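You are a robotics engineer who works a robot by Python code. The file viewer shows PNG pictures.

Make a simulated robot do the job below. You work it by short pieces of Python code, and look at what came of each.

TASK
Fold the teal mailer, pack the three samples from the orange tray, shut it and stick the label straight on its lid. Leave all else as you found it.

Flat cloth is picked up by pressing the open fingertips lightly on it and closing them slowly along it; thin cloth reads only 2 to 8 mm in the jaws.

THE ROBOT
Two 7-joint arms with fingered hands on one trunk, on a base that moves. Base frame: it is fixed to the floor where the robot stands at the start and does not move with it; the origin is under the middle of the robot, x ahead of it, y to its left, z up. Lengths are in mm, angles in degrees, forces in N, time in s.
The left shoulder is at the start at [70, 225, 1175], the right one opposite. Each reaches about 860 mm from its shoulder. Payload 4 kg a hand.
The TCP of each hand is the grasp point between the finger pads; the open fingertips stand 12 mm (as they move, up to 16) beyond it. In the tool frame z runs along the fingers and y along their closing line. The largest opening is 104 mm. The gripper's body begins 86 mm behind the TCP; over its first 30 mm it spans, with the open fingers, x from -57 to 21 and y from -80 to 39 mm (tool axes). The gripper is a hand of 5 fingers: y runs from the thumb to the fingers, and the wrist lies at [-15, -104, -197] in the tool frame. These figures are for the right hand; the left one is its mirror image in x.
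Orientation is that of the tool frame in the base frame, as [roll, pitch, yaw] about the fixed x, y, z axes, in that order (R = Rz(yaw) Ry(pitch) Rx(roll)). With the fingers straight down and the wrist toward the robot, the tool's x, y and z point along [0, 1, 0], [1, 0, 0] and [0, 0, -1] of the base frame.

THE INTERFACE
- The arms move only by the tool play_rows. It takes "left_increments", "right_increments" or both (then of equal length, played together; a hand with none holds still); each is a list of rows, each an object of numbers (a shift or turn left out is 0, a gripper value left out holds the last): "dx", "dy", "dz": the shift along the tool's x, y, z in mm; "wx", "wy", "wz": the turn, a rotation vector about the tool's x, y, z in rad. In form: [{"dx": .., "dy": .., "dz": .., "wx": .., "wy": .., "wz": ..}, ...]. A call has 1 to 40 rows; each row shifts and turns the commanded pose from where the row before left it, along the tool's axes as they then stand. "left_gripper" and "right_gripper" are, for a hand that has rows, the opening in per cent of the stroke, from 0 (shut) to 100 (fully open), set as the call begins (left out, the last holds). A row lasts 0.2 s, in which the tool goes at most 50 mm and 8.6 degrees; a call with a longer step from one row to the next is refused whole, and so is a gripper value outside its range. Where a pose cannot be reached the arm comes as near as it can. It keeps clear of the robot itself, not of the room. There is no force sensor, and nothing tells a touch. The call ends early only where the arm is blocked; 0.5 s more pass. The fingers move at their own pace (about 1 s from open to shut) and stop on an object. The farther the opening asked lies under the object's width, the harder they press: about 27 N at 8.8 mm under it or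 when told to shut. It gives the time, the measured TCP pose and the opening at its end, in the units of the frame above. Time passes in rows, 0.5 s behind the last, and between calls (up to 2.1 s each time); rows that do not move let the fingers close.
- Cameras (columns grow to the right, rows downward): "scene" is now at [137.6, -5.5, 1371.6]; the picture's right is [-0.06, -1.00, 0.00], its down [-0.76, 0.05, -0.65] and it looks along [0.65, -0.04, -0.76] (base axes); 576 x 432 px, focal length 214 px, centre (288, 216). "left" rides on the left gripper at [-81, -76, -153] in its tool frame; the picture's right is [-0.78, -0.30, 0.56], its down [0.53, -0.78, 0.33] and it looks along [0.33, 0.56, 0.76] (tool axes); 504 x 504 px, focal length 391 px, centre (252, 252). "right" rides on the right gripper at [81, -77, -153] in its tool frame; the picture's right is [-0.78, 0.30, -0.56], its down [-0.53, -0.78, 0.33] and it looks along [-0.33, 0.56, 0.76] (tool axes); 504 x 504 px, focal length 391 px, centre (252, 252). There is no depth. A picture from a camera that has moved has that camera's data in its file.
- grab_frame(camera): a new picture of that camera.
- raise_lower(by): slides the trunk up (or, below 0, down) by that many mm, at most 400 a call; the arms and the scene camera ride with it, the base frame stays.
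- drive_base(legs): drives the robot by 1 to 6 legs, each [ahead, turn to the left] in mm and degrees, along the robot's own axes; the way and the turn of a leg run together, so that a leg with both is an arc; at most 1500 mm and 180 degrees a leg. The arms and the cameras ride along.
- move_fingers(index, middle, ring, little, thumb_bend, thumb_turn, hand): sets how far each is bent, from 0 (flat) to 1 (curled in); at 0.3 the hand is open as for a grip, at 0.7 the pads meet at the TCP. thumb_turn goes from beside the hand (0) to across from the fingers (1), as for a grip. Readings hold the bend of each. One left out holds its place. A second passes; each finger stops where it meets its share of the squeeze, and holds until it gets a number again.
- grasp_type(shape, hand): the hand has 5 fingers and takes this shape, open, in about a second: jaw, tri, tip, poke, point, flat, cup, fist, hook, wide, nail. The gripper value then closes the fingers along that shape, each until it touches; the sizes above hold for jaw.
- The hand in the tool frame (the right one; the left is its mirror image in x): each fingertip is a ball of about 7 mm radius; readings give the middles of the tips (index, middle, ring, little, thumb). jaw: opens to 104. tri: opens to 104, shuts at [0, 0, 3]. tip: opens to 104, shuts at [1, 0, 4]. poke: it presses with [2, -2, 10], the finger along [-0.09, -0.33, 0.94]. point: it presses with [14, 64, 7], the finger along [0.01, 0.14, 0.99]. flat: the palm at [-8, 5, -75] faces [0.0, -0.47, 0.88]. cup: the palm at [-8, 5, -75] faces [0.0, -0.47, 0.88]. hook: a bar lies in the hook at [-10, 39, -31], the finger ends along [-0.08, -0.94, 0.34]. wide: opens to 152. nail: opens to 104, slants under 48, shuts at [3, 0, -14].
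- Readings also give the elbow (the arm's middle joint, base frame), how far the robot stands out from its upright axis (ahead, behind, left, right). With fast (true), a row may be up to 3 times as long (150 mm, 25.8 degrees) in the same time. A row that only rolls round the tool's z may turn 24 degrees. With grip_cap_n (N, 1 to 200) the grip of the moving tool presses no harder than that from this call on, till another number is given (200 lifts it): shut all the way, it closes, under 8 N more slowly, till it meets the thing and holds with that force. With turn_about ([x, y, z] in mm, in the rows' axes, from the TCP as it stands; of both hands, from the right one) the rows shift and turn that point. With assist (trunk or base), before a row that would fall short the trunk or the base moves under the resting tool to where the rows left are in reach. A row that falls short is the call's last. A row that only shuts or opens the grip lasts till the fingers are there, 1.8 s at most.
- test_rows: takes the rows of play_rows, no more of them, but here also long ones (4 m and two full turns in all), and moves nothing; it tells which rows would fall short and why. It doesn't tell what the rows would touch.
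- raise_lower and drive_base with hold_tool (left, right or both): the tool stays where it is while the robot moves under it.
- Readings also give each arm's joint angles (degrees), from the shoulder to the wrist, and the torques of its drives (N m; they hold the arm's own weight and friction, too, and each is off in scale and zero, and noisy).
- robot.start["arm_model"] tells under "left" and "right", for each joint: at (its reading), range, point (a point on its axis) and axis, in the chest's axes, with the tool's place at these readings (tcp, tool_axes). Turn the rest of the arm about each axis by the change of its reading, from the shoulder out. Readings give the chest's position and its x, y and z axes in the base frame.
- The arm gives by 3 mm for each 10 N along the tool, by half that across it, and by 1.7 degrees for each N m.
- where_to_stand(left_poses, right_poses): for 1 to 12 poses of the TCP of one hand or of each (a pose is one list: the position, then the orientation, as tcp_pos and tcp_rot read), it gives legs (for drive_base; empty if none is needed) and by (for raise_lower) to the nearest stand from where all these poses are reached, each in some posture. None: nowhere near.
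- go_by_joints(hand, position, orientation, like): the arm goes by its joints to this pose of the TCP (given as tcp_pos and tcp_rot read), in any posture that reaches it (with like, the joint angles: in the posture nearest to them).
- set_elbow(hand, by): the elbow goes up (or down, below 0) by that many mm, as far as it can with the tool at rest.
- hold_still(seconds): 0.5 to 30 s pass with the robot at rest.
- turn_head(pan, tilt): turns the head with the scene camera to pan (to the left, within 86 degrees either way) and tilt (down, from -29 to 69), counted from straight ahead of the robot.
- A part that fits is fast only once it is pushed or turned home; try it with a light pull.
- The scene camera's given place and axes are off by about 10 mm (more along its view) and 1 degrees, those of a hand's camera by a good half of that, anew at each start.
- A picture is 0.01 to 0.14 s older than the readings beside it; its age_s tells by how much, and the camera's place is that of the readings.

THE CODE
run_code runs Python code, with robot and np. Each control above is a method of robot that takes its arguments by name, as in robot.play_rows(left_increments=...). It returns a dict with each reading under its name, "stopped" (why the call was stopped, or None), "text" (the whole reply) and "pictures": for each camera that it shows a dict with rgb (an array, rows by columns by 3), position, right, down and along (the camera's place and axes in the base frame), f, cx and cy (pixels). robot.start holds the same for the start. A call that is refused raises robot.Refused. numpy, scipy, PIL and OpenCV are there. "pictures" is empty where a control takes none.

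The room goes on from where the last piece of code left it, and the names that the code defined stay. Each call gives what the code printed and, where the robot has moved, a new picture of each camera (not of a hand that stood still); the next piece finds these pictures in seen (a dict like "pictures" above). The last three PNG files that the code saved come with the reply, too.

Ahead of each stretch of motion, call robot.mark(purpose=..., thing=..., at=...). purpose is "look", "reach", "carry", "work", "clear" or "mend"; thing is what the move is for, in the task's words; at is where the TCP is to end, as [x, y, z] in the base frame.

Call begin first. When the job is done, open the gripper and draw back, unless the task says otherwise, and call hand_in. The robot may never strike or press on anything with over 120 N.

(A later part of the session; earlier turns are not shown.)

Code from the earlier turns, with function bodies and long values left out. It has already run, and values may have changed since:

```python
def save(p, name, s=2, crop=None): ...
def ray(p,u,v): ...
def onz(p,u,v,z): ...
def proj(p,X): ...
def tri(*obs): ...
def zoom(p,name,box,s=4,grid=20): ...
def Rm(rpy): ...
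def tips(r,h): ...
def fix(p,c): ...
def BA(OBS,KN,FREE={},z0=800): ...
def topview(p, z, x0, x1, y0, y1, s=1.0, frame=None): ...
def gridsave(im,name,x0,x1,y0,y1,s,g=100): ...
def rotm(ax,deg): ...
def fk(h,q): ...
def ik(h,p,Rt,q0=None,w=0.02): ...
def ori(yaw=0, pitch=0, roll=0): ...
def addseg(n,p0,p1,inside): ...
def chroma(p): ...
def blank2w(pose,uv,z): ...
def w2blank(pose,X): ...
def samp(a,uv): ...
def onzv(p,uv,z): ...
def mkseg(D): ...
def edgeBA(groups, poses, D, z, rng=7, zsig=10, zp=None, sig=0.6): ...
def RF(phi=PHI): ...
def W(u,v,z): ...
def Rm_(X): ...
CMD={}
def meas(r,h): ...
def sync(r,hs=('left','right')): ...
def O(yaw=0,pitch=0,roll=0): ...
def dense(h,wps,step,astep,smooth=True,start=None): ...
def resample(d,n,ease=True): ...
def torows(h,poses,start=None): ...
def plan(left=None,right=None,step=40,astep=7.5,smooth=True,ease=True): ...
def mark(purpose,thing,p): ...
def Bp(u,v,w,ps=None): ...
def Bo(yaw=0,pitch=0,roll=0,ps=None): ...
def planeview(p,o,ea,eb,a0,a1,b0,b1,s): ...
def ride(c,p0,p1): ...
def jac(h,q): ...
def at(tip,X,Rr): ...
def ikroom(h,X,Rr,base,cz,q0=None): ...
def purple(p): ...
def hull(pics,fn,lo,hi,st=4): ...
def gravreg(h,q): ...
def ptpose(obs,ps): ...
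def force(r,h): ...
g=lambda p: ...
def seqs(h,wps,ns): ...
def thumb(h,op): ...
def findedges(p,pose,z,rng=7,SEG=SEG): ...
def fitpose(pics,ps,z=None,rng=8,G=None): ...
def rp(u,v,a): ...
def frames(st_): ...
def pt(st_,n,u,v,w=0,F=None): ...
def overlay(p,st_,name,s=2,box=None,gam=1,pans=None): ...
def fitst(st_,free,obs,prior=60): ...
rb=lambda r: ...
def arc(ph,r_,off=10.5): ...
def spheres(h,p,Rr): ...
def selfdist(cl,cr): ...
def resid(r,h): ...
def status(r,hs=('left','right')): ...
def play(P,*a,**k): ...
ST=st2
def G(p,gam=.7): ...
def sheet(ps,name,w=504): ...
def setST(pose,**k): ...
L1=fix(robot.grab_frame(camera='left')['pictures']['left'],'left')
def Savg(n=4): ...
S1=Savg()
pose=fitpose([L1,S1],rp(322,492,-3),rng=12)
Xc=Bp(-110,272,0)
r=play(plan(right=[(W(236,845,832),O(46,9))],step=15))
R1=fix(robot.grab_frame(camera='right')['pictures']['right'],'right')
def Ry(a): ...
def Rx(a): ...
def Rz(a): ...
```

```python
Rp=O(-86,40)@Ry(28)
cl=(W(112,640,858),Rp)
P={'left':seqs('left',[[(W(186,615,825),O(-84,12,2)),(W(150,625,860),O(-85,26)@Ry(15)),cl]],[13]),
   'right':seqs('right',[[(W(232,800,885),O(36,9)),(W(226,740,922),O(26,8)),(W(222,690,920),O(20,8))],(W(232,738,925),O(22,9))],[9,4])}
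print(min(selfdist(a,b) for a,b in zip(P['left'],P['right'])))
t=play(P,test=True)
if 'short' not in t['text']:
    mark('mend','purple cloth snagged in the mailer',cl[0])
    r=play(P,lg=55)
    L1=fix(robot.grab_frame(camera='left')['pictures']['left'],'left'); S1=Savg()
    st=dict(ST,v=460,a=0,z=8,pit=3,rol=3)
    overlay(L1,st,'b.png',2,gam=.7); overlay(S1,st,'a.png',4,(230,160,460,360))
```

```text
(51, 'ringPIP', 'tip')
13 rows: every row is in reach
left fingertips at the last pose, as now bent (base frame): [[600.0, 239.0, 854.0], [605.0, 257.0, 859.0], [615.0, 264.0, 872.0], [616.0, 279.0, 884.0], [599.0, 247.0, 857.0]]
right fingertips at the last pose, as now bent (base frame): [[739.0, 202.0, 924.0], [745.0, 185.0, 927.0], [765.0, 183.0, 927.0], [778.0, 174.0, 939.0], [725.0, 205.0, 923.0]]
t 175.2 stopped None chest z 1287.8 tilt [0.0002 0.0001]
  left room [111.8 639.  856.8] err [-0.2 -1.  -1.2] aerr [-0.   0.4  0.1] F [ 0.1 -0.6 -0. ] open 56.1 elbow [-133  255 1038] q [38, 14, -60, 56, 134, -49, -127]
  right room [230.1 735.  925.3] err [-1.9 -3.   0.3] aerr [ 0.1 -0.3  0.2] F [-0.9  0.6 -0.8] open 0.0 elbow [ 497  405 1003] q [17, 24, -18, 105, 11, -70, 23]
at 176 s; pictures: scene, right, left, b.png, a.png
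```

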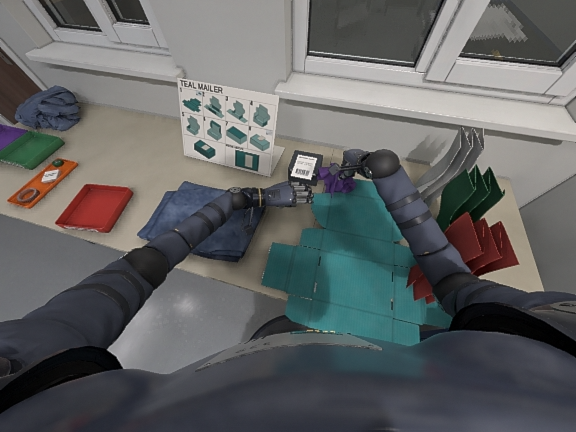

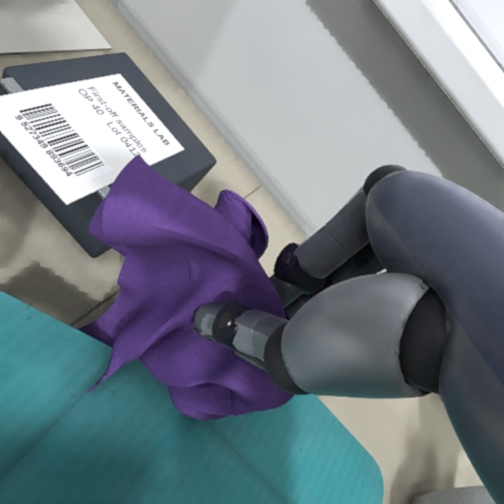

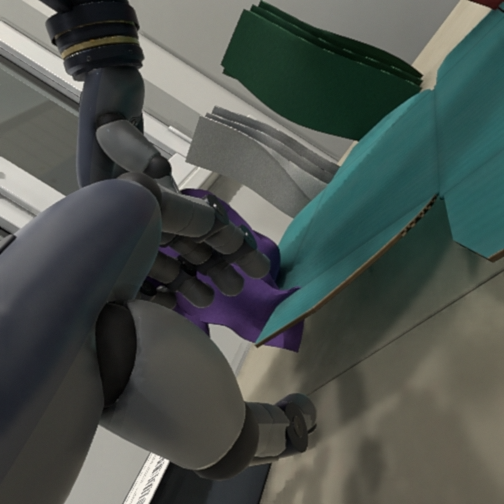

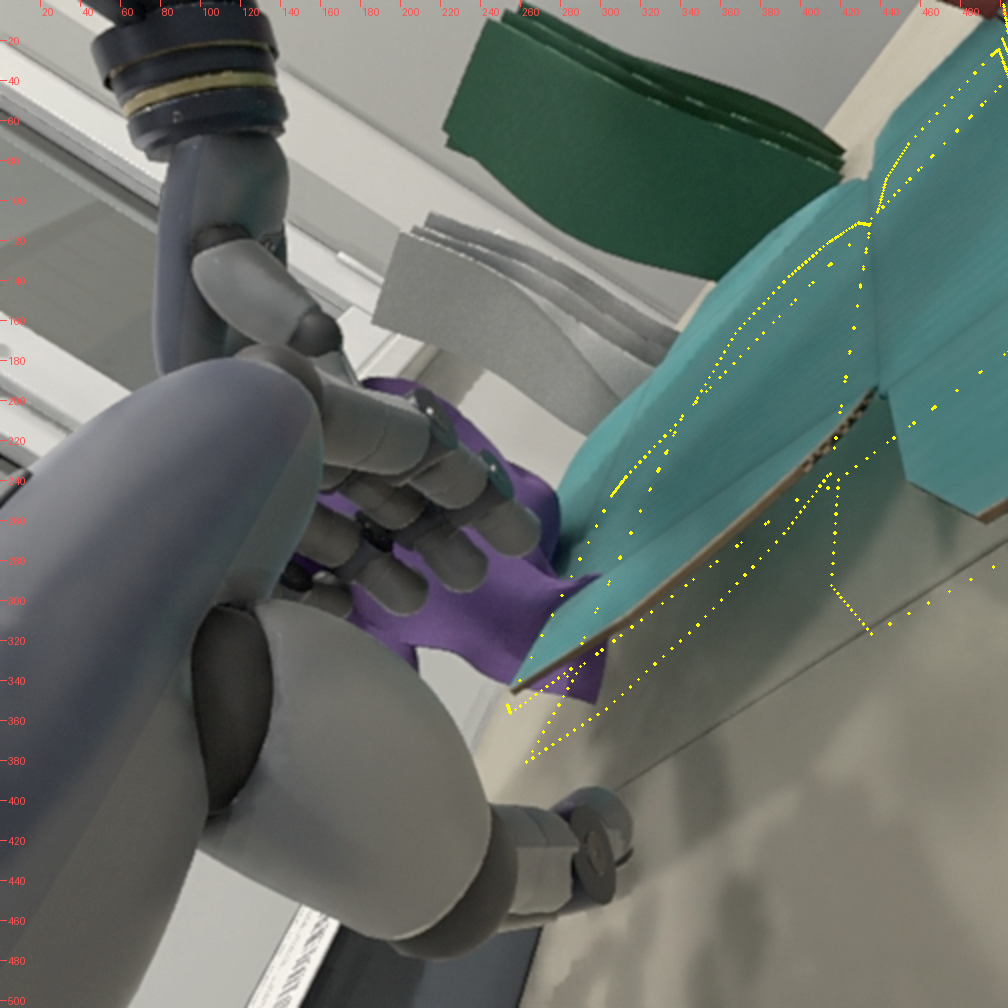

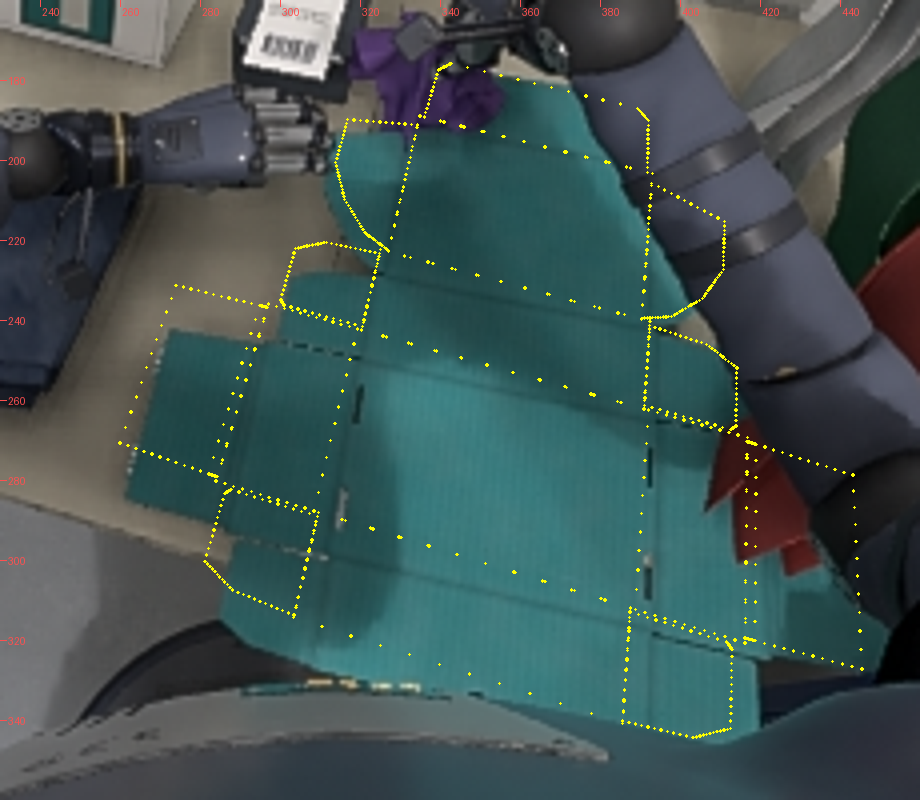

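```python
R1=fix(robot.grab_frame(camera='right')['pictures']['right'],'right')
obs=[(L1,('lid',-110.5,157),(439,193)),(L1,('lid',110.5,157),(434,90)),(L1,('wL',-177,275),(255,344)),(L1,('eBL',-165,149),(453,240)),(L1,('eBL',-190,135),(491,259)),
(S1,('iL',-280,-70.6),(261,284)),(S1,('iL',-280,70.6),(272.5,242)),(S1,('base',121,-77),(392,318)),(S1,('base',-121,-77),(311,299)),(S1,('lid',110.5,157),(391,241)),(S1,('wL',-177,275),(313,193))]
st=fitst(dict(ST,v=440,a=3,z=8,pit=3,rol=3),['u','v','a','z','pit','rol','wL'],obs,prior=60)
overlay(L1,st,'b.png',2,gam=.7); overlay(R1,st,'a.png',2,gam=.7)
for q in [(-177,275),(-177,225),(-160,191),(-110.5,272),(-110.5,215),(-150,215)]: print(q,Rm_(pt(st,'wL',*q)).round(1))
print('corner',tri((L1,298,351),(R1,79,329)),Rm_(tri((L1,298,351),(R1,79,329))[0]),'entry',Rm_(tri((L1,300,287),(R1,90,390))[0]))
```

```text
{'u': 333.8, 'v': 440.4, 'a': 3.0, 'z': 0.2, 'pit': 10.2, 'rol': 1.9, 'wL': 10.9} res [-2.8  0.7  0.9 -0.4 -0.8  0.7  0.3  0.5  0.3 -0.9  0.8  0.5  0.5 -0.2
  0.2  0.8  0.2 -0.2  2.   1.2  1.8  0.1]
(-177, 275) [144.8 698.3 848. ]
(-177, 225) [147.3 649.1 839.1]
(-160, 191) [165.6 617.2 829.4]
(-110.5, 272) [209.5 701.3 833. ]
(-110.5, 215) [212.5 645.3 822.9]
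(-150, 215) [174.1 641.7 831.5]
corner (array([708.7, 240.1, 810.5]), [array([-1.7,  1.4]), array([-0.4,  2.6])]) [177.01731469 727.02721428 810.5       ] entry [207.47642313 699.9988456  833.5       ]
at 179 s; pictures: b.png, a.png
```

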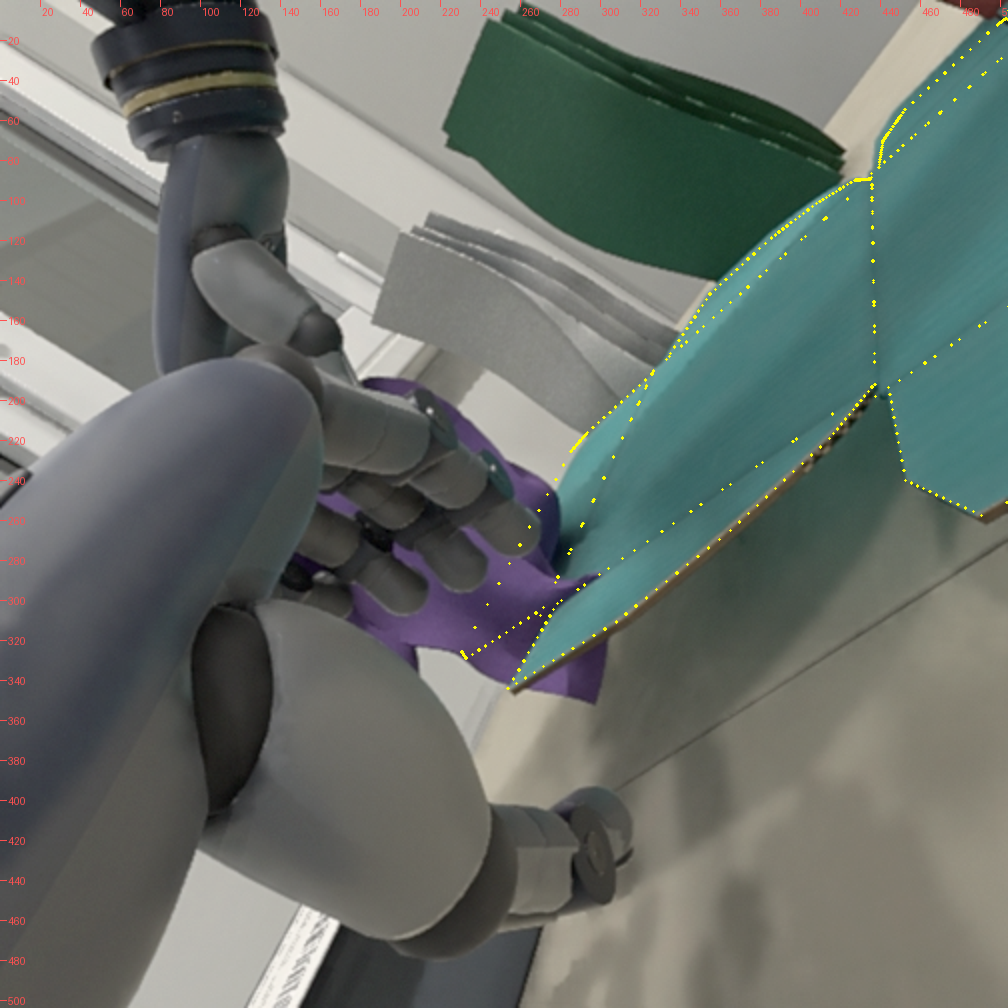

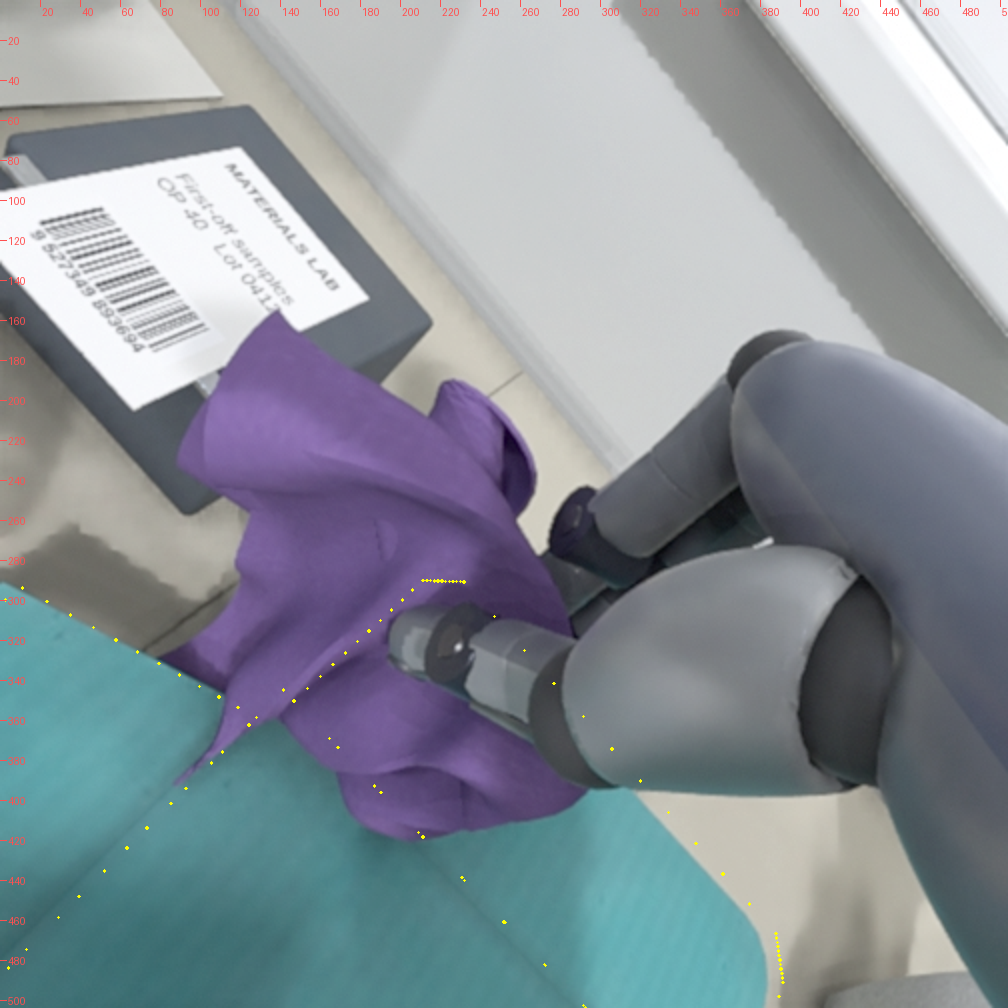

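```python
Rp=O(-87,42)@Ry(26)
cl=(W(178,643,827),Rp)
P=plan(left=[(W(140,641,838),Rp),cl],step=22)
print(selfdist(cl,CMD['right']))
mark('mend','wing of the mailer, to free the cloth',cl[0])
r=play(P,quiet=True)
P={'left':seqs('left',[cl],[5]),'right':seqs('right',[CMD['right'],(W(230,760,885),O(30,10))],[1,4])}
r=play(P,lg=0)
L1=fix(robot.grab_frame(camera='left')['pictures']['left'],'left'); S1=Savg(2)
st=dict(st,pit=3,rol=3,wL=30,z=5)
overlay(L1,st,'b.png',2,gam=.7); overlay(S1,st,'a.png',4,(230,160,460,360))
```

```text
(83, 'ringPIP', 'tip')
t 183.5 stopped None chest z 1287.6 tilt [0.0003 0.0002]
  left room [178.  642.8 825.2] err [ 0.  -0.2 -1.8] aerr [0.1 0.3 0.2] F [-0.3 -0.4  0.3] open 4.0 elbow [ -74  283 1032] q [38, 3, -60, 42, 136, -52, -134]
  right room [231.1 755.1 888. ] err [ 1.1 -4.9  3. ] aerr [-0.  -0.4 -0.1] F [-0.7  0.5 -0.6] open 0.0 elbow [ 508  411 1008] q [18, 26, -19, 96, 20, -58, 14]
at 184 s; pictures: scene, right, left, b.png, a.png
```

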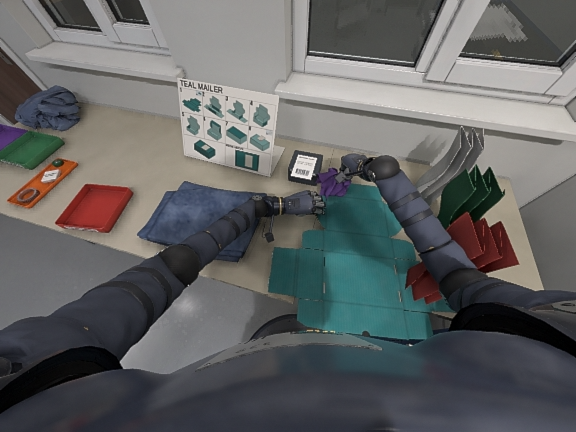

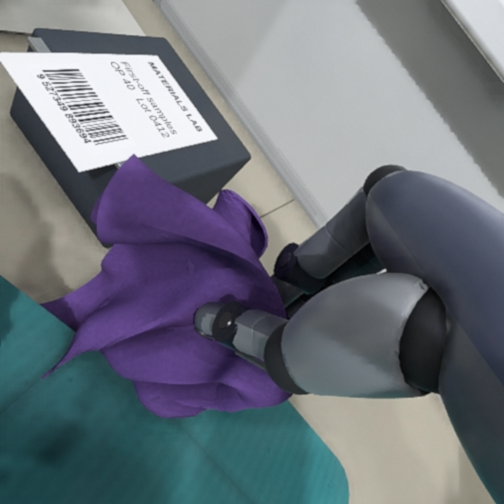

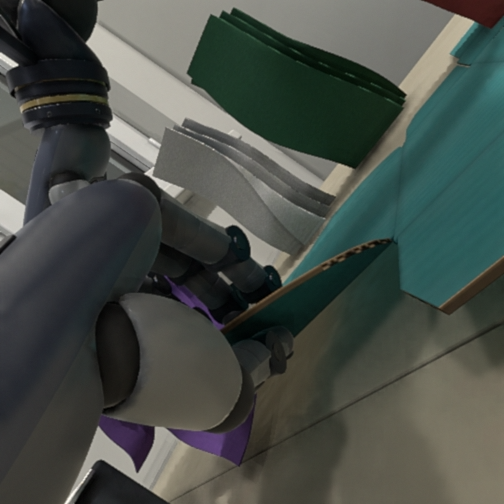

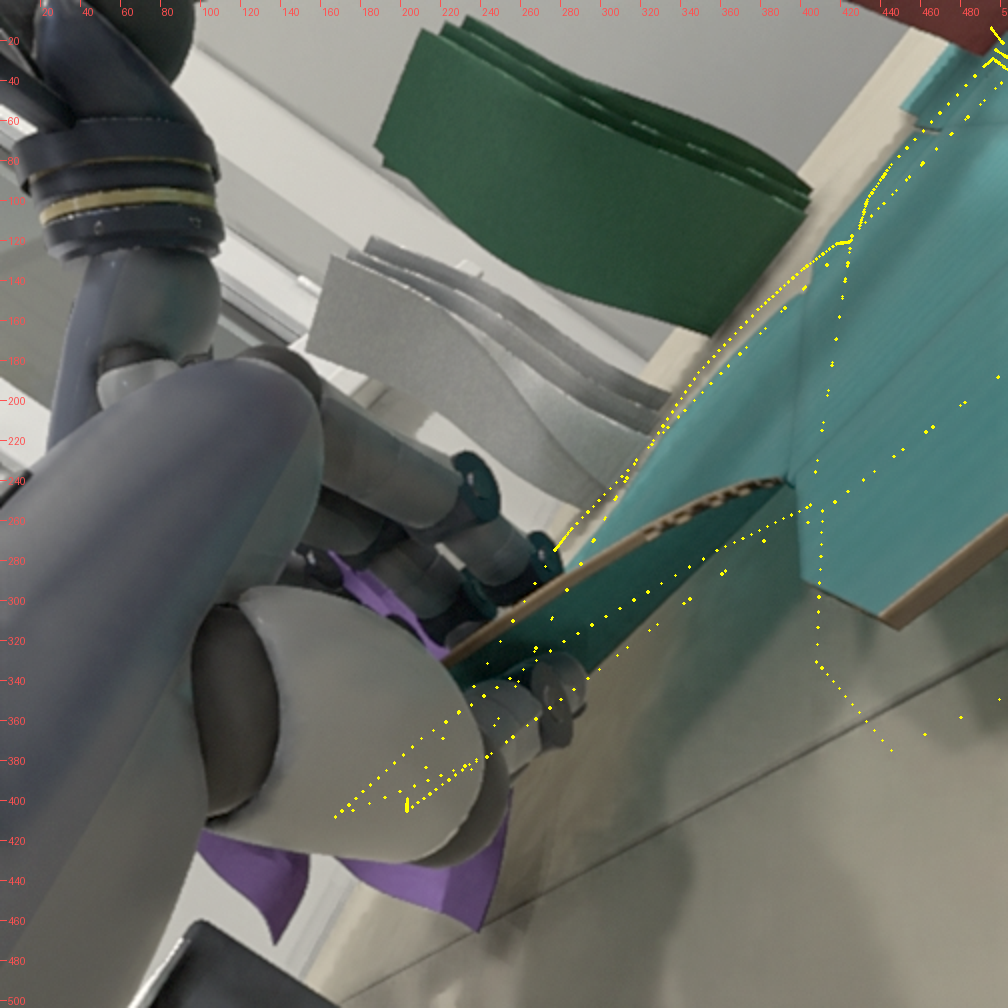

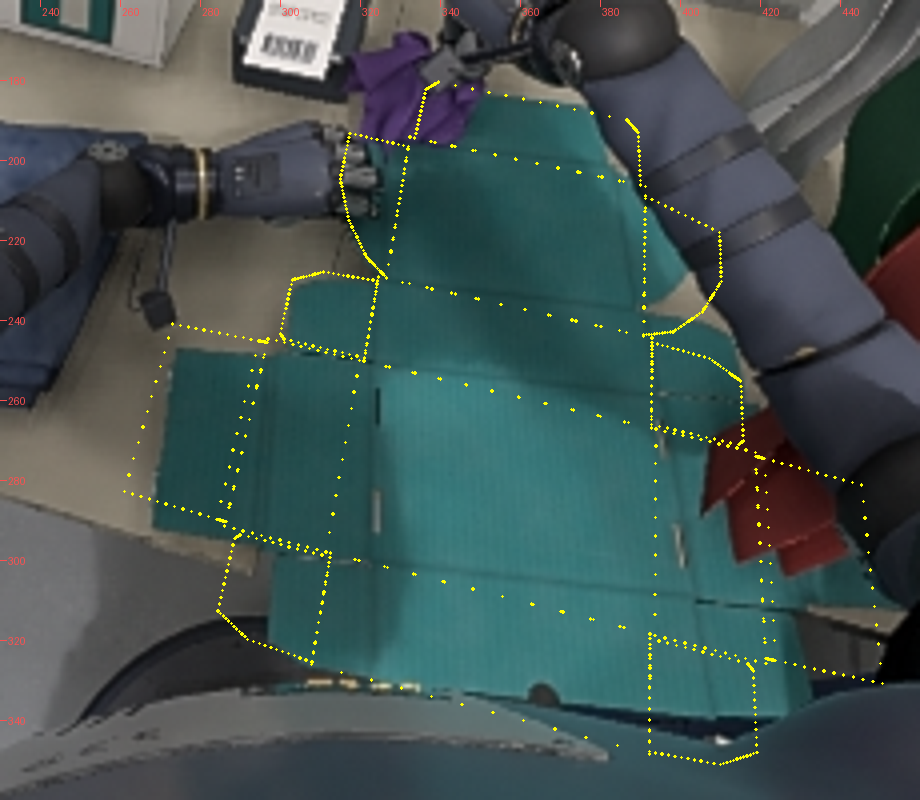

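```python
R1=fix(robot.grab_frame(camera='right')['pictures']['right'],'right')
obs=[(L1,('lid',-110.5,157),(393,238)),(L1,('lid',110.5,157),(402,146)),(L1,('eBL',-165,149),(401,289)),(L1,('eBL',-190,135),(440,307)),(L1,('wL',-160,191),(328,261)),
(S1,('iL',-280,-70.6),(268,292)),(S1,('iL',-280,70.6),(274,247)),(S1,('base',121,-77),(404,310)),(S1,('base',-121,-77),(322,299)),(S1,('lid',110.5,157),(390,237)),(R1,('lid',-110.5,272),(46,378))]
st=fitst(dict(st,a=12),['u','v','a','z','pit','rol','wL'],obs,prior=60)
overlay(L1,st,'b.png',2,gam=.7); overlay(R1,st,'a.png',2,gam=.7)
for q in [(-177,275),(-177,225),(-110.5,272),(-110.5,215),(-110.5,157)]: print(q,Rm_(pt(st,'wL',*q)).round(1))
def inpan(st_,n,X):
    Rr,t=frames(st_)[n]; return (np.asarray(X)-t)@Rr
print(inpan(st,'wL',tips(r,'left')).round(1)); Rw=frames(st)['wL'][0]; print('tool axes in wing',(Rw.T@CMD['left'][1]).round(2))
```

```text
{'u': 351.3, 'v': 453.8, 'a': 10.6, 'z': 16.4, 'pit': 0.6, 'rol': 5.3, 'wL': 55.4} res [ -2.2   0.5   1.2  -0.   -0.3   1.1   3.6  -1.1 -79.4   0.2  -0.3  -0.8
   0.3  -1.    0.6   0.1   0.1   1.1  -0.3  -0.2   0.4   0.6]
(-177, 275) [160.7 697.2 868.5]
(-177, 225) [169.9 648.  868. ]
(-110.5, 272) [193.1 700.8 810.5]
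(-110.5, 215) [203.6 644.8 809.9]
(-110.5, 157) [214.3 587.8 809.3]
[[-131.7  210.    -6.7]
 [-138.3  227.6   -9.2]
 [-147.9  243.   -13.1]
 [-163.3  253.2  -13.2]
 [-132.6  216.1  -21.3]]
tool axes in wing [[-0.36 -0.22  0.91]
 [ 0.93 -0.09  0.35]
 [ 0.    0.97  0.24]]
at 184 s; pictures: b.png, a.png
```

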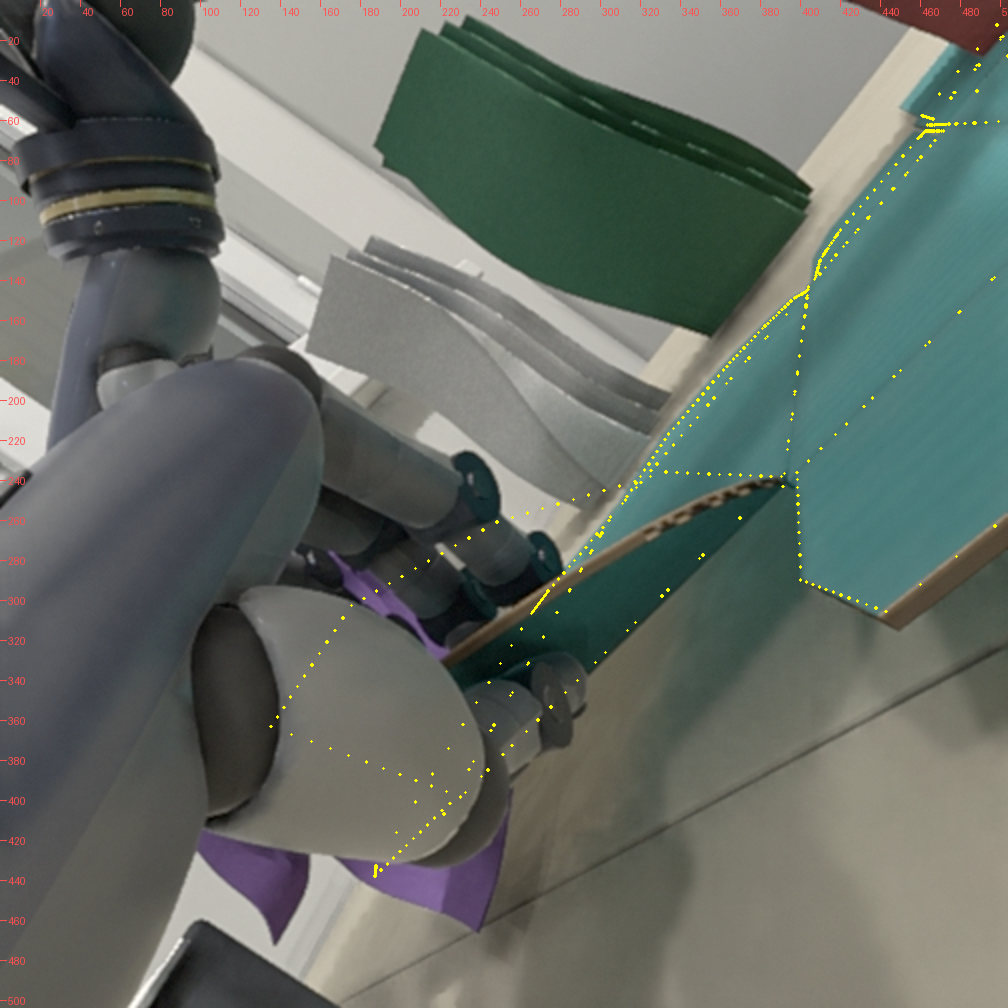

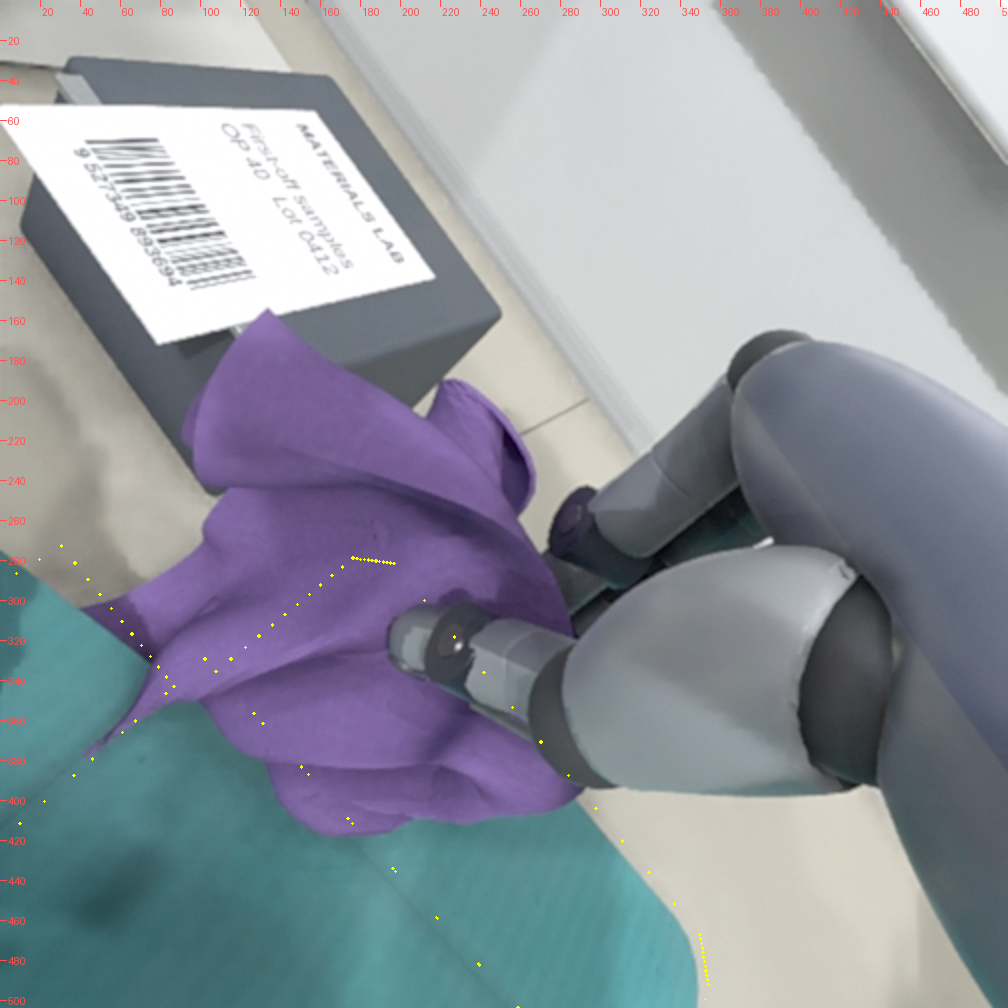

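```python
st['wL']=22; print(inpan(st,'wL',tips(r,'left')).round(1))
def carry(c,st0,st1,n):
    R0,t0=frames(st0)[n]; R1_,t1=frames(st1)[n]; M=R1_@R0.T
    return (M@(c[0]-t0)+t1,M@c[1])
c0=meas(r,'left'); st0=dict(st)
def lerpst(a,b,f): return {k:a.get(k,0)+(b.get(k,0)-a.get(k,0))*f for k in set(a)|set(b)}
st1=dict(st0,u=322,v=455,a=1.5,z=0,pit=0,rol=0,wL=85)
Lp=[carry(c0,st0,lerpst(st0,st1,f),'wL') for f in np.linspace(0,1,9)[1:]]
Lp[-1]=(Lp[-1][0]+[0,0,-2],Lp[-1][1])
Xs=pt(st1,'lid',-110.5,272); print(Rm_(Xs))
cr=(Xs+W(-6,108,26),O(46,8))
P={'left':seqs('left',[Lp],[13]),'right':seqs('right',[[(W(215,790,850),O(42,9)),cr],cr],[9,4])}
print([selfdist(a,b)[0] for a,b in zip(P['left'],P['right'])],Rm_(Lp[-1][0]))
ikroom('left',*Lp[-1],rb(r),1288); ikroom('right',*cr,rb(r),1288)
t=play(P,test=True)
```

```text
[[-131.9  210.     6.1]
 [-138.7  227.6    7.7]
 [-148.9  243.     9.7]
 [-161.9  253.2   18. ]
 [-140.7  216.1   -5.6]]
[204.41773565 724.01423961 781.        ]
[78, 74, 62, 50, 37, 25, 17, 13, 14, 15, 12, 8, 5] [205.13682756 669.91243404 808.75964022]
left [ 59. -14. -91.  40.  78. -47. -74.] 0.0 elbow [  -6.  376. 1125.] wrist [ 153.  623. 1021.]
right [ 35.  18. -22.  53.  47. -42. -28.] 0.0 elbow [ 436.  476. 1041.] wrist [303. 752. 988.]
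13 rows: every row is in reach
left fingertips at the last pose, as now bent (base frame): [[670.0, 177.0, 799.0], [686.0, 186.0, 806.0], [698.0, 193.0, 816.0], [711.0, 193.0, 830.0], [668.0, 190.0, 807.0]]
right fingertips at the last pose, as now bent (base frame): [[799.0, 280.0, 805.0], [813.0, 265.0, 809.0], [831.0, 272.0, 809.0], [847.0, 269.0, 821.0], [785.0, 276.0, 806.0]]
at 184 s; pictures: scene
```

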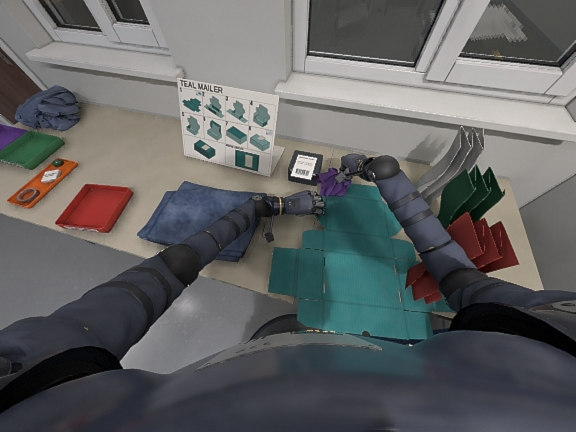

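```python
for yaw,pit,rol in [(46,8,0),(60,8,0),(60,0,0),(70,5,0),(70,10,-10),(55,0,-10),(55,-5,0),(75,15,0),(60,10,-15)]:
    c=(Xs+W(-4,116,26),O(yaw,pit,rol)); print((yaw,pit,rol),selfdist(Lp[-1],c),end=' '); ikroom('right',*c,rb(r),1288)
```

```text
(46, 8, 0) (13, 'flange', 'cam') right [ 37.  17. -21.  50.  48. -41. -31.] 0.0 elbow [ 430.  482. 1045.] wrist [305. 760. 988.]
(60, 8, 0) (28, 'palm', 'cam') right [ 42.  14. -11.  38.  56. -50. -60.] 0.1 elbow [ 407.  498. 1063.] wrist [321. 787. 988.]
(60, 0, 0) (35, 'flange', 'cam') right [ 47.  13. -15.  33.  49. -53. -54.] 0.1 elbow [ 390.  515. 1083.] wrist [ 298.  801. 1004.]
(70, 5, 0) (45, 'palm', 'cam') right [ 52.  11.  -5.  21.  54. -56. -77.] 0.2 elbow [ 380.  528. 1103.] wrist [319. 812. 994.]
(70, 10, -10) (12, 'litMCP', 'cam') right [ 39.  15. -12.  42.  60. -49. -74.] 0.0 elbow [ 415.  490. 1053.] wrist [324. 778. 983.]
(55, 0, -10) (4, 'flange', 'cam') right [ 41.  17. -27.  49.  40. -46. -33.] 0.0 elbow [ 419.  494. 1058.] wrist [ 275.  764. 1004.]
(55, -5, 0) (36, 'flange', 'cam') right [ 49.  12. -18.  31.  43. -53. -43.] 0.1 elbow [ 382.  519. 1091.] wrist [ 280.  802. 1013.]
(75, 15, 0) (39, 'litMCP', 'cam') right [ 55.  12.  10.   9.  58. -57. -98.] 3.5 elbow [ 385.  540. 1122.] wrist [351. 810. 972.]
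(60, 10, -15) (-14, 'palm', 'cam') right [ 35.  20. -27.  54.  52. -36. -48.] 0.0 elbow [ 447.  476. 1041.] wrist [304. 744. 981.]
at 184 s; pictures: none, as the robot has not moved
```

```python
cr=(Xs+W(-2,116,26),O(62,3))
P={'left':seqs('left',[Lp],[13]),'right':seqs('right',[[(W(218,792,850),O(50,7)),cr],cr],[9,4])}
print([selfdist(a,b)[0] for a,b in zip(P['left'],P['right'])])
t=play(P,test=True)
if 'short' not in t['text']:
    mark('mend','wing of the mailer, to free the cloth',Lp[-1][0])
    r=play(P)
    L1=fix(robot.grab_frame(camera='left')['pictures']['left'],'left'); S1=Savg(2)
    overlay(L1,st1,'b.png',2,gam=.7); overlay(S1,st1,'a.png',4,(230,140,460,360))
```

```text
[80, 79, 71, 63, 52, 44, 39, 37, 36, 36, 39, 38, 38]
13 rows: every row is in reach
left fingertips at the last pose, as now bent (base frame): [[670.0, 177.0, 799.0], [686.0, 186.0, 806.0], [698.0, 193.0, 816.0], [711.0, 193.0, 830.0], [668.0, 190.0, 807.0]]
right fingertips at the last pose, as now bent (base frame): [[808.0, 279.0, 804.0], [825.0, 269.0, 810.0], [841.0, 280.0, 808.0], [857.0, 282.0, 821.0], [795.0, 272.0, 806.0]]
t 187.7 stopped None chest z 1288.0 tilt [-0.0009 -0.0006]
  left room [206.5 668.4 811. ] err [ 1.4 -1.5  2.2] aerr [0.2 0.1 0.2] F [-0.2 -0.7  7.6] open 2.1 elbow [  -7  378 1131] q [61, -13, -95, 42, 81, -46, -71]
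  right room [198.5 836.3 808.6] err [-3.9 -3.7  1.6] aerr [ 0.3 -0.1 -0.1] F [-1.  -0.9 -0.8] open 0.0 elbow [ 416  515 1085] q [46, 18, -30, 37, 66, -49, -53]
at 188 s; pictures: scene, right, left, b.png, a.png
```

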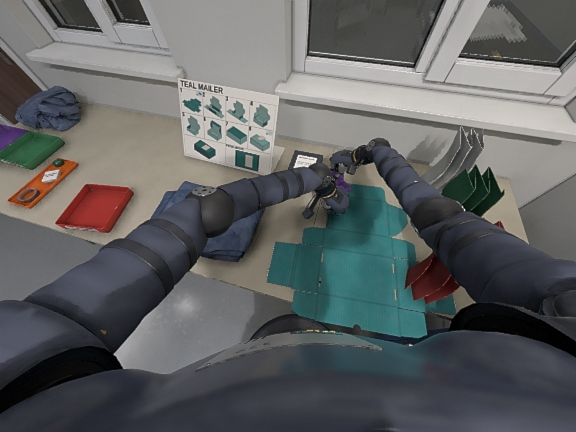

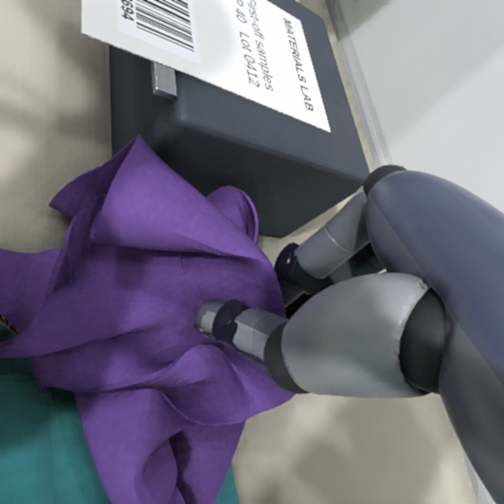

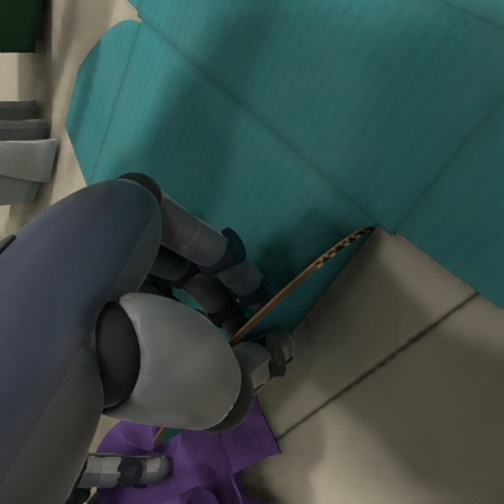

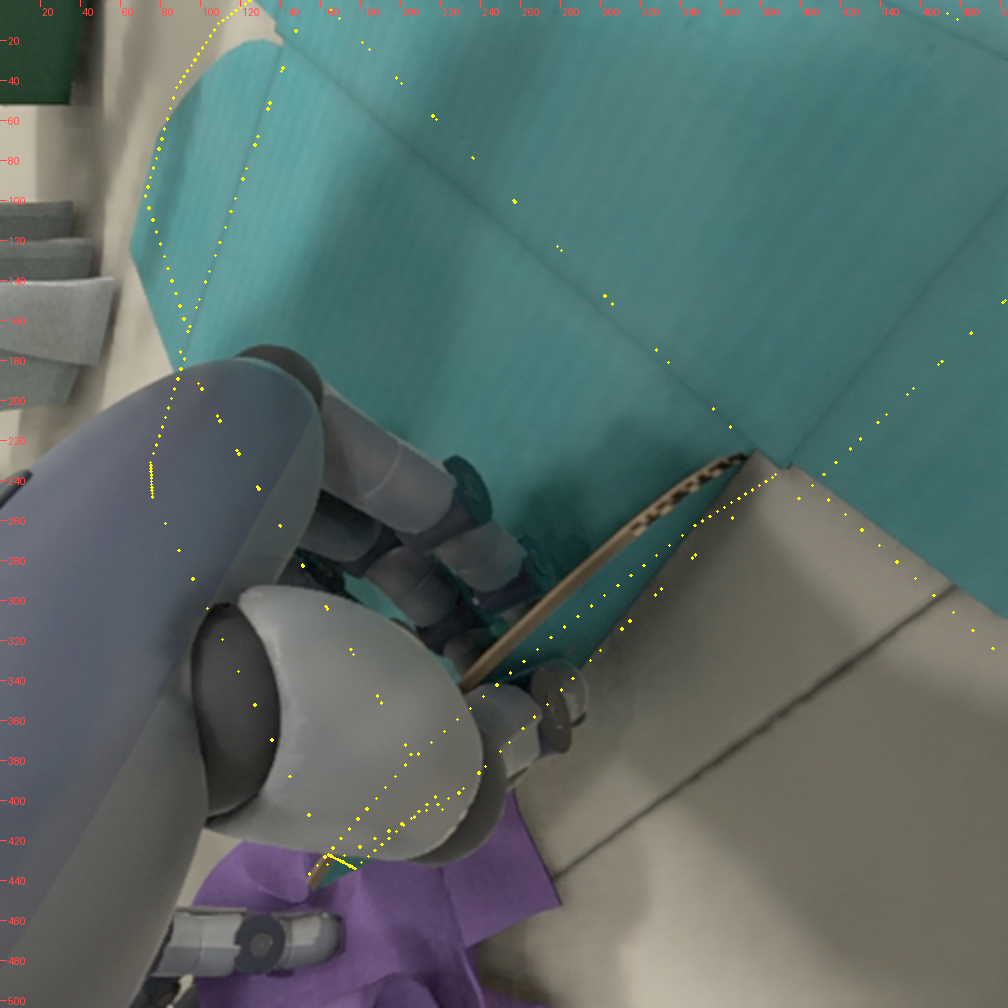

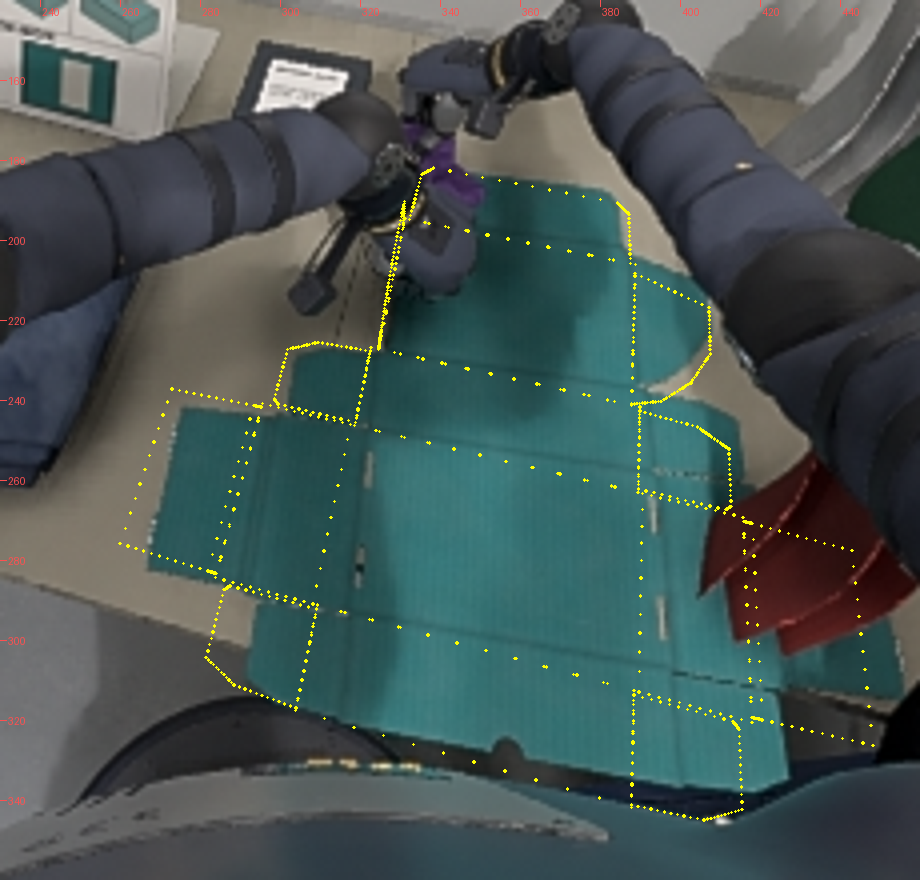

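```python
pose=fitpose([L1,S1],rp(342,467,7),rng=12); setST(pose,wL=92)
cl=(CMD['left'][0]+W(3,-18,0),CMD['left'][1]); cr=(CMD['right'][0]+W(0,8,-3),CMD['right'][1])
r=play({'left':seqs('left',[cl],[5]),'right':seqs('right',[cr],[5])})
L2_=fix(robot.grab_frame(camera='left')['pictures']['left'],'left')
zoom(G(L1),'a.png',(80,330,330,504),4); zoom(G(L2_),'b.png',(80,330,330,504),4)
```

```text
pose room [342.7 464.7] rel 5.93 n [10, 81] rms 0.56
t 189.7 stopped None chest z 1286.9 tilt [-0.0004 -0.0003]
  left room [206.4 655.8 810.8] err [-1.7  3.9  2. ] aerr [0.8 0.1 0.3] F [-2.   8.  10.3] open 1.8 elbow [ -24  375 1120] q [59, -10, -93, 49, 75, -46, -66]
  right room [200.5 840.3 804. ] err [-2.  -7.7  0. ] aerr [-0.3 -0.2  0.1] F [-0.  -9.7  1.2] open 0.0 elbow [ 405  524 1089] q [49, 17, -29, 32, 67, -49, -57]
at 190 s; pictures: scene, right, left, a.png, b.png
```

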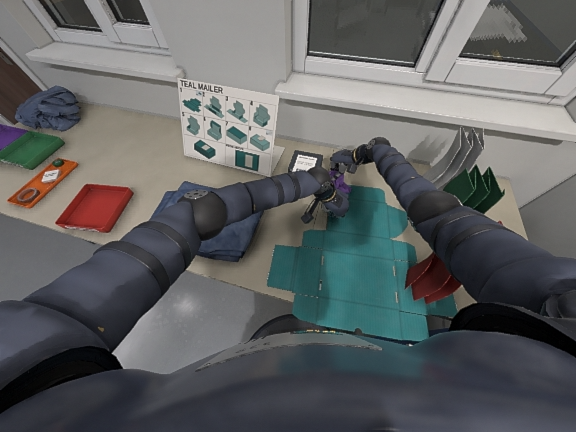

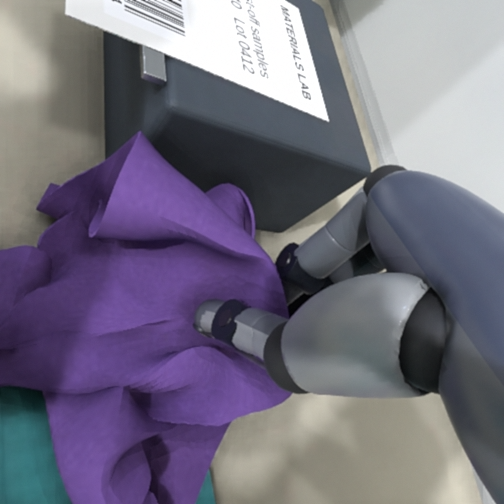

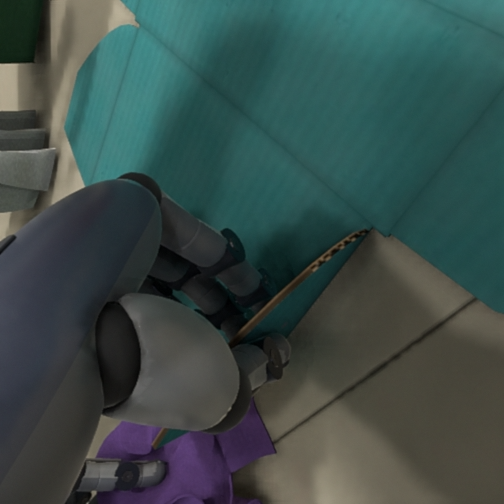

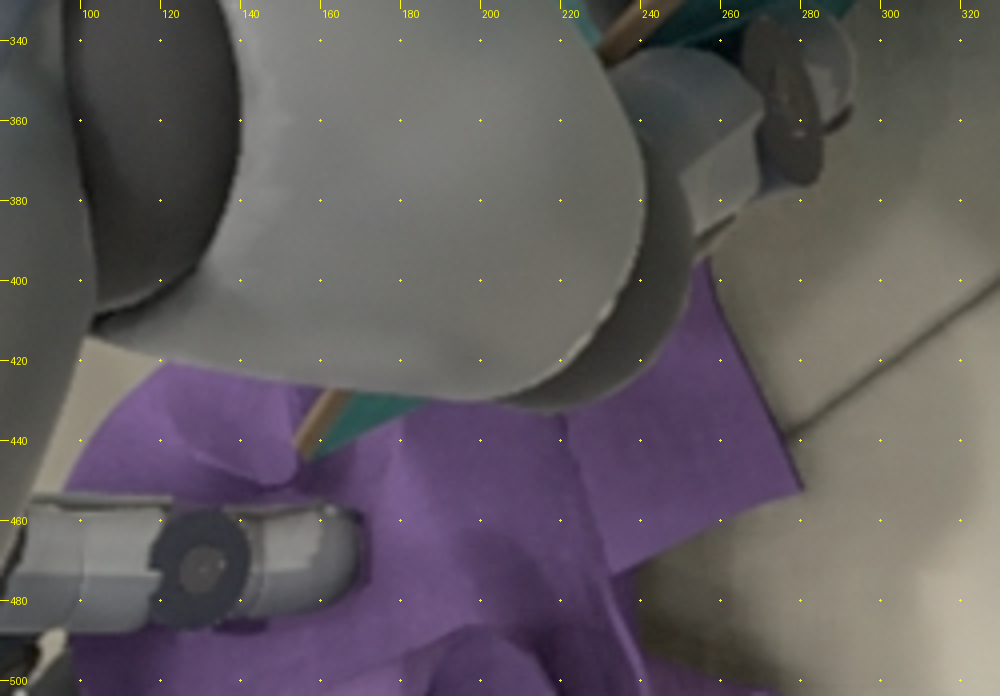

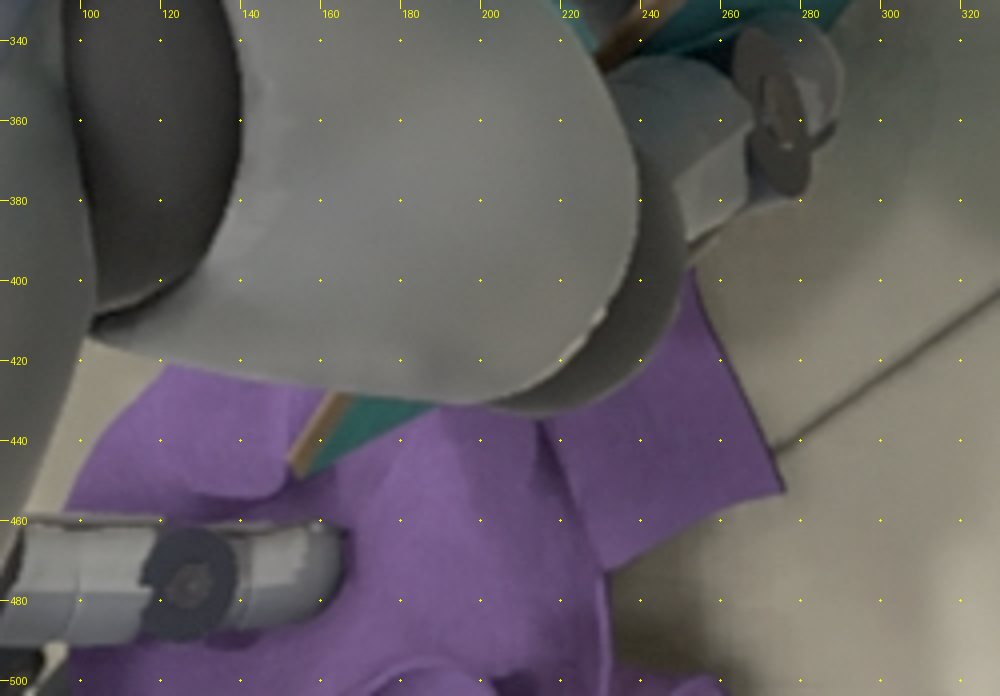

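```python
S1=Savg(2); pose=fitpose([L2_,S1],rp(342,452,6),rng=12); setST(pose,wL=92)
print(inpan(ST,'wL',tips(r,'left')).round(1))
c0=(CMD['left'][0]+W(1,-12,0),CMD['left'][1]); st0=dict(ST,v=ST['v']-16)
def wing(th,tho): return (carry(c0,st0,dict(st0,wL=th),'wL')[0],carry(c0,st0,dict(st0,wL=tho),'wL')[1])
wp=[[c0],[wing(110,98),wing(128,104)],[wing(110,98),wing(92,92),wing(70,72),wing(50,52)],[wing(70,72),wing(92,92),wing(110,98)]]
P={'left':seqs('left',wp,[2,4,9,8])}
print([selfdist(a,CMD['right'])[0] for a in P['left']])
t=play(P,test=True)
if 'short' not in t['text']:
    for a,b in ((0,6),(6,15),(15,23)):
        r=play({'left':P['left'][a:b]},quiet=True); status(r)
        if r['stopped']: break
    L3_=fix(robot.grab_frame(camera='left')['pictures']['left'],'left')
    zoom(G(L3_),'b.png',(80,330,330,504),4)
```

```text
pose room [346.  456.1] rel 6.73 n [10, 90] rms 0.65
[[-134.   209.    -1.2]
 [-141.1  224.4   -0.5]
 [-151.2  237.9    1.2]
 [-164.2  248.3   10.6]
 [-140.   216.6  -14.1]]
[63, 68, 67, 61, 57, 56, 58, 66, 69, 67, 67, 70, 75, 82, 86, 82, 75, 70, 67, 67, 69, 65, 61]
23 rows: every row is in reach
left fingertips at the last pose, as now bent (base frame): [[654.0, 153.0, 799.0], [668.0, 161.0, 806.0], [680.0, 167.0, 815.0], [695.0, 165.0, 827.0], [653.0, 166.0, 807.0]]
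t 191.4 stopped None chest z 1287.5 tilt [-0.001  -0.0003]
  left room [219.1 647.4 808.6] err [-6.6  5.5  4. ] aerr [ 1.6 -1.5  0.5] F [-4.5 13.8 16.3] open 1.0 elbow [  13  379 1126] q [59, -18, -95, 44, 65, -53, -59]
  right room [201.  838.  802.6] err [ -1.4 -10.   -1.4] aerr [-0.7 -0.3  0.4] F [  1.6 -16.8   0.5] open 0.0 elbow [ 408  521 1087] q [48, 17, -29, 31, 67, -49, -57]
t 193.6 stopped None chest z 1287.5 tilt [-0.0009 -0.0002]
  left room [187.8 641.9 806. ] err [-3.4  4.1  5.7] aerr [ 0.8 -1.9  0.8] F [-3.6 12.7 13.6] open 0.9 elbow [ -59  298 1043] q [39, 0, -58, 44, 110, -50, -123]
  right room [199.4 838.7 803.8] err [-3.1 -9.3 -0.2] aerr [-0.5 -0.2  0.2] F [  0.  -13.8   0.5] open 0.0 elbow [ 408  522 1088] q [48, 17, -29, 31, 67, -49, -57]
t 195.7 stopped None chest z 1286.7 tilt [-0.0006 -0.0001]
  left room [213.1 644.5 809.4] err [-4.6  3.6  1.4] aerr [ 1.4 -1.4  0.2] F [-1.3 11.3  7.1] open 1.3 elbow [ -16  374 1117] q [59, -12, -93, 50, 67, -50, -60]
  right room [199.4 839.  803.7] err [-3.  -9.  -0.3] aerr [-0.5 -0.2  0.2] F [ -0.1 -13.7   0.2] open 0.0 elbow [ 407  522 1087] q [48, 17, -29, 32, 67, -49, -57]
at 196 s; pictures: scene, left, b.png
```

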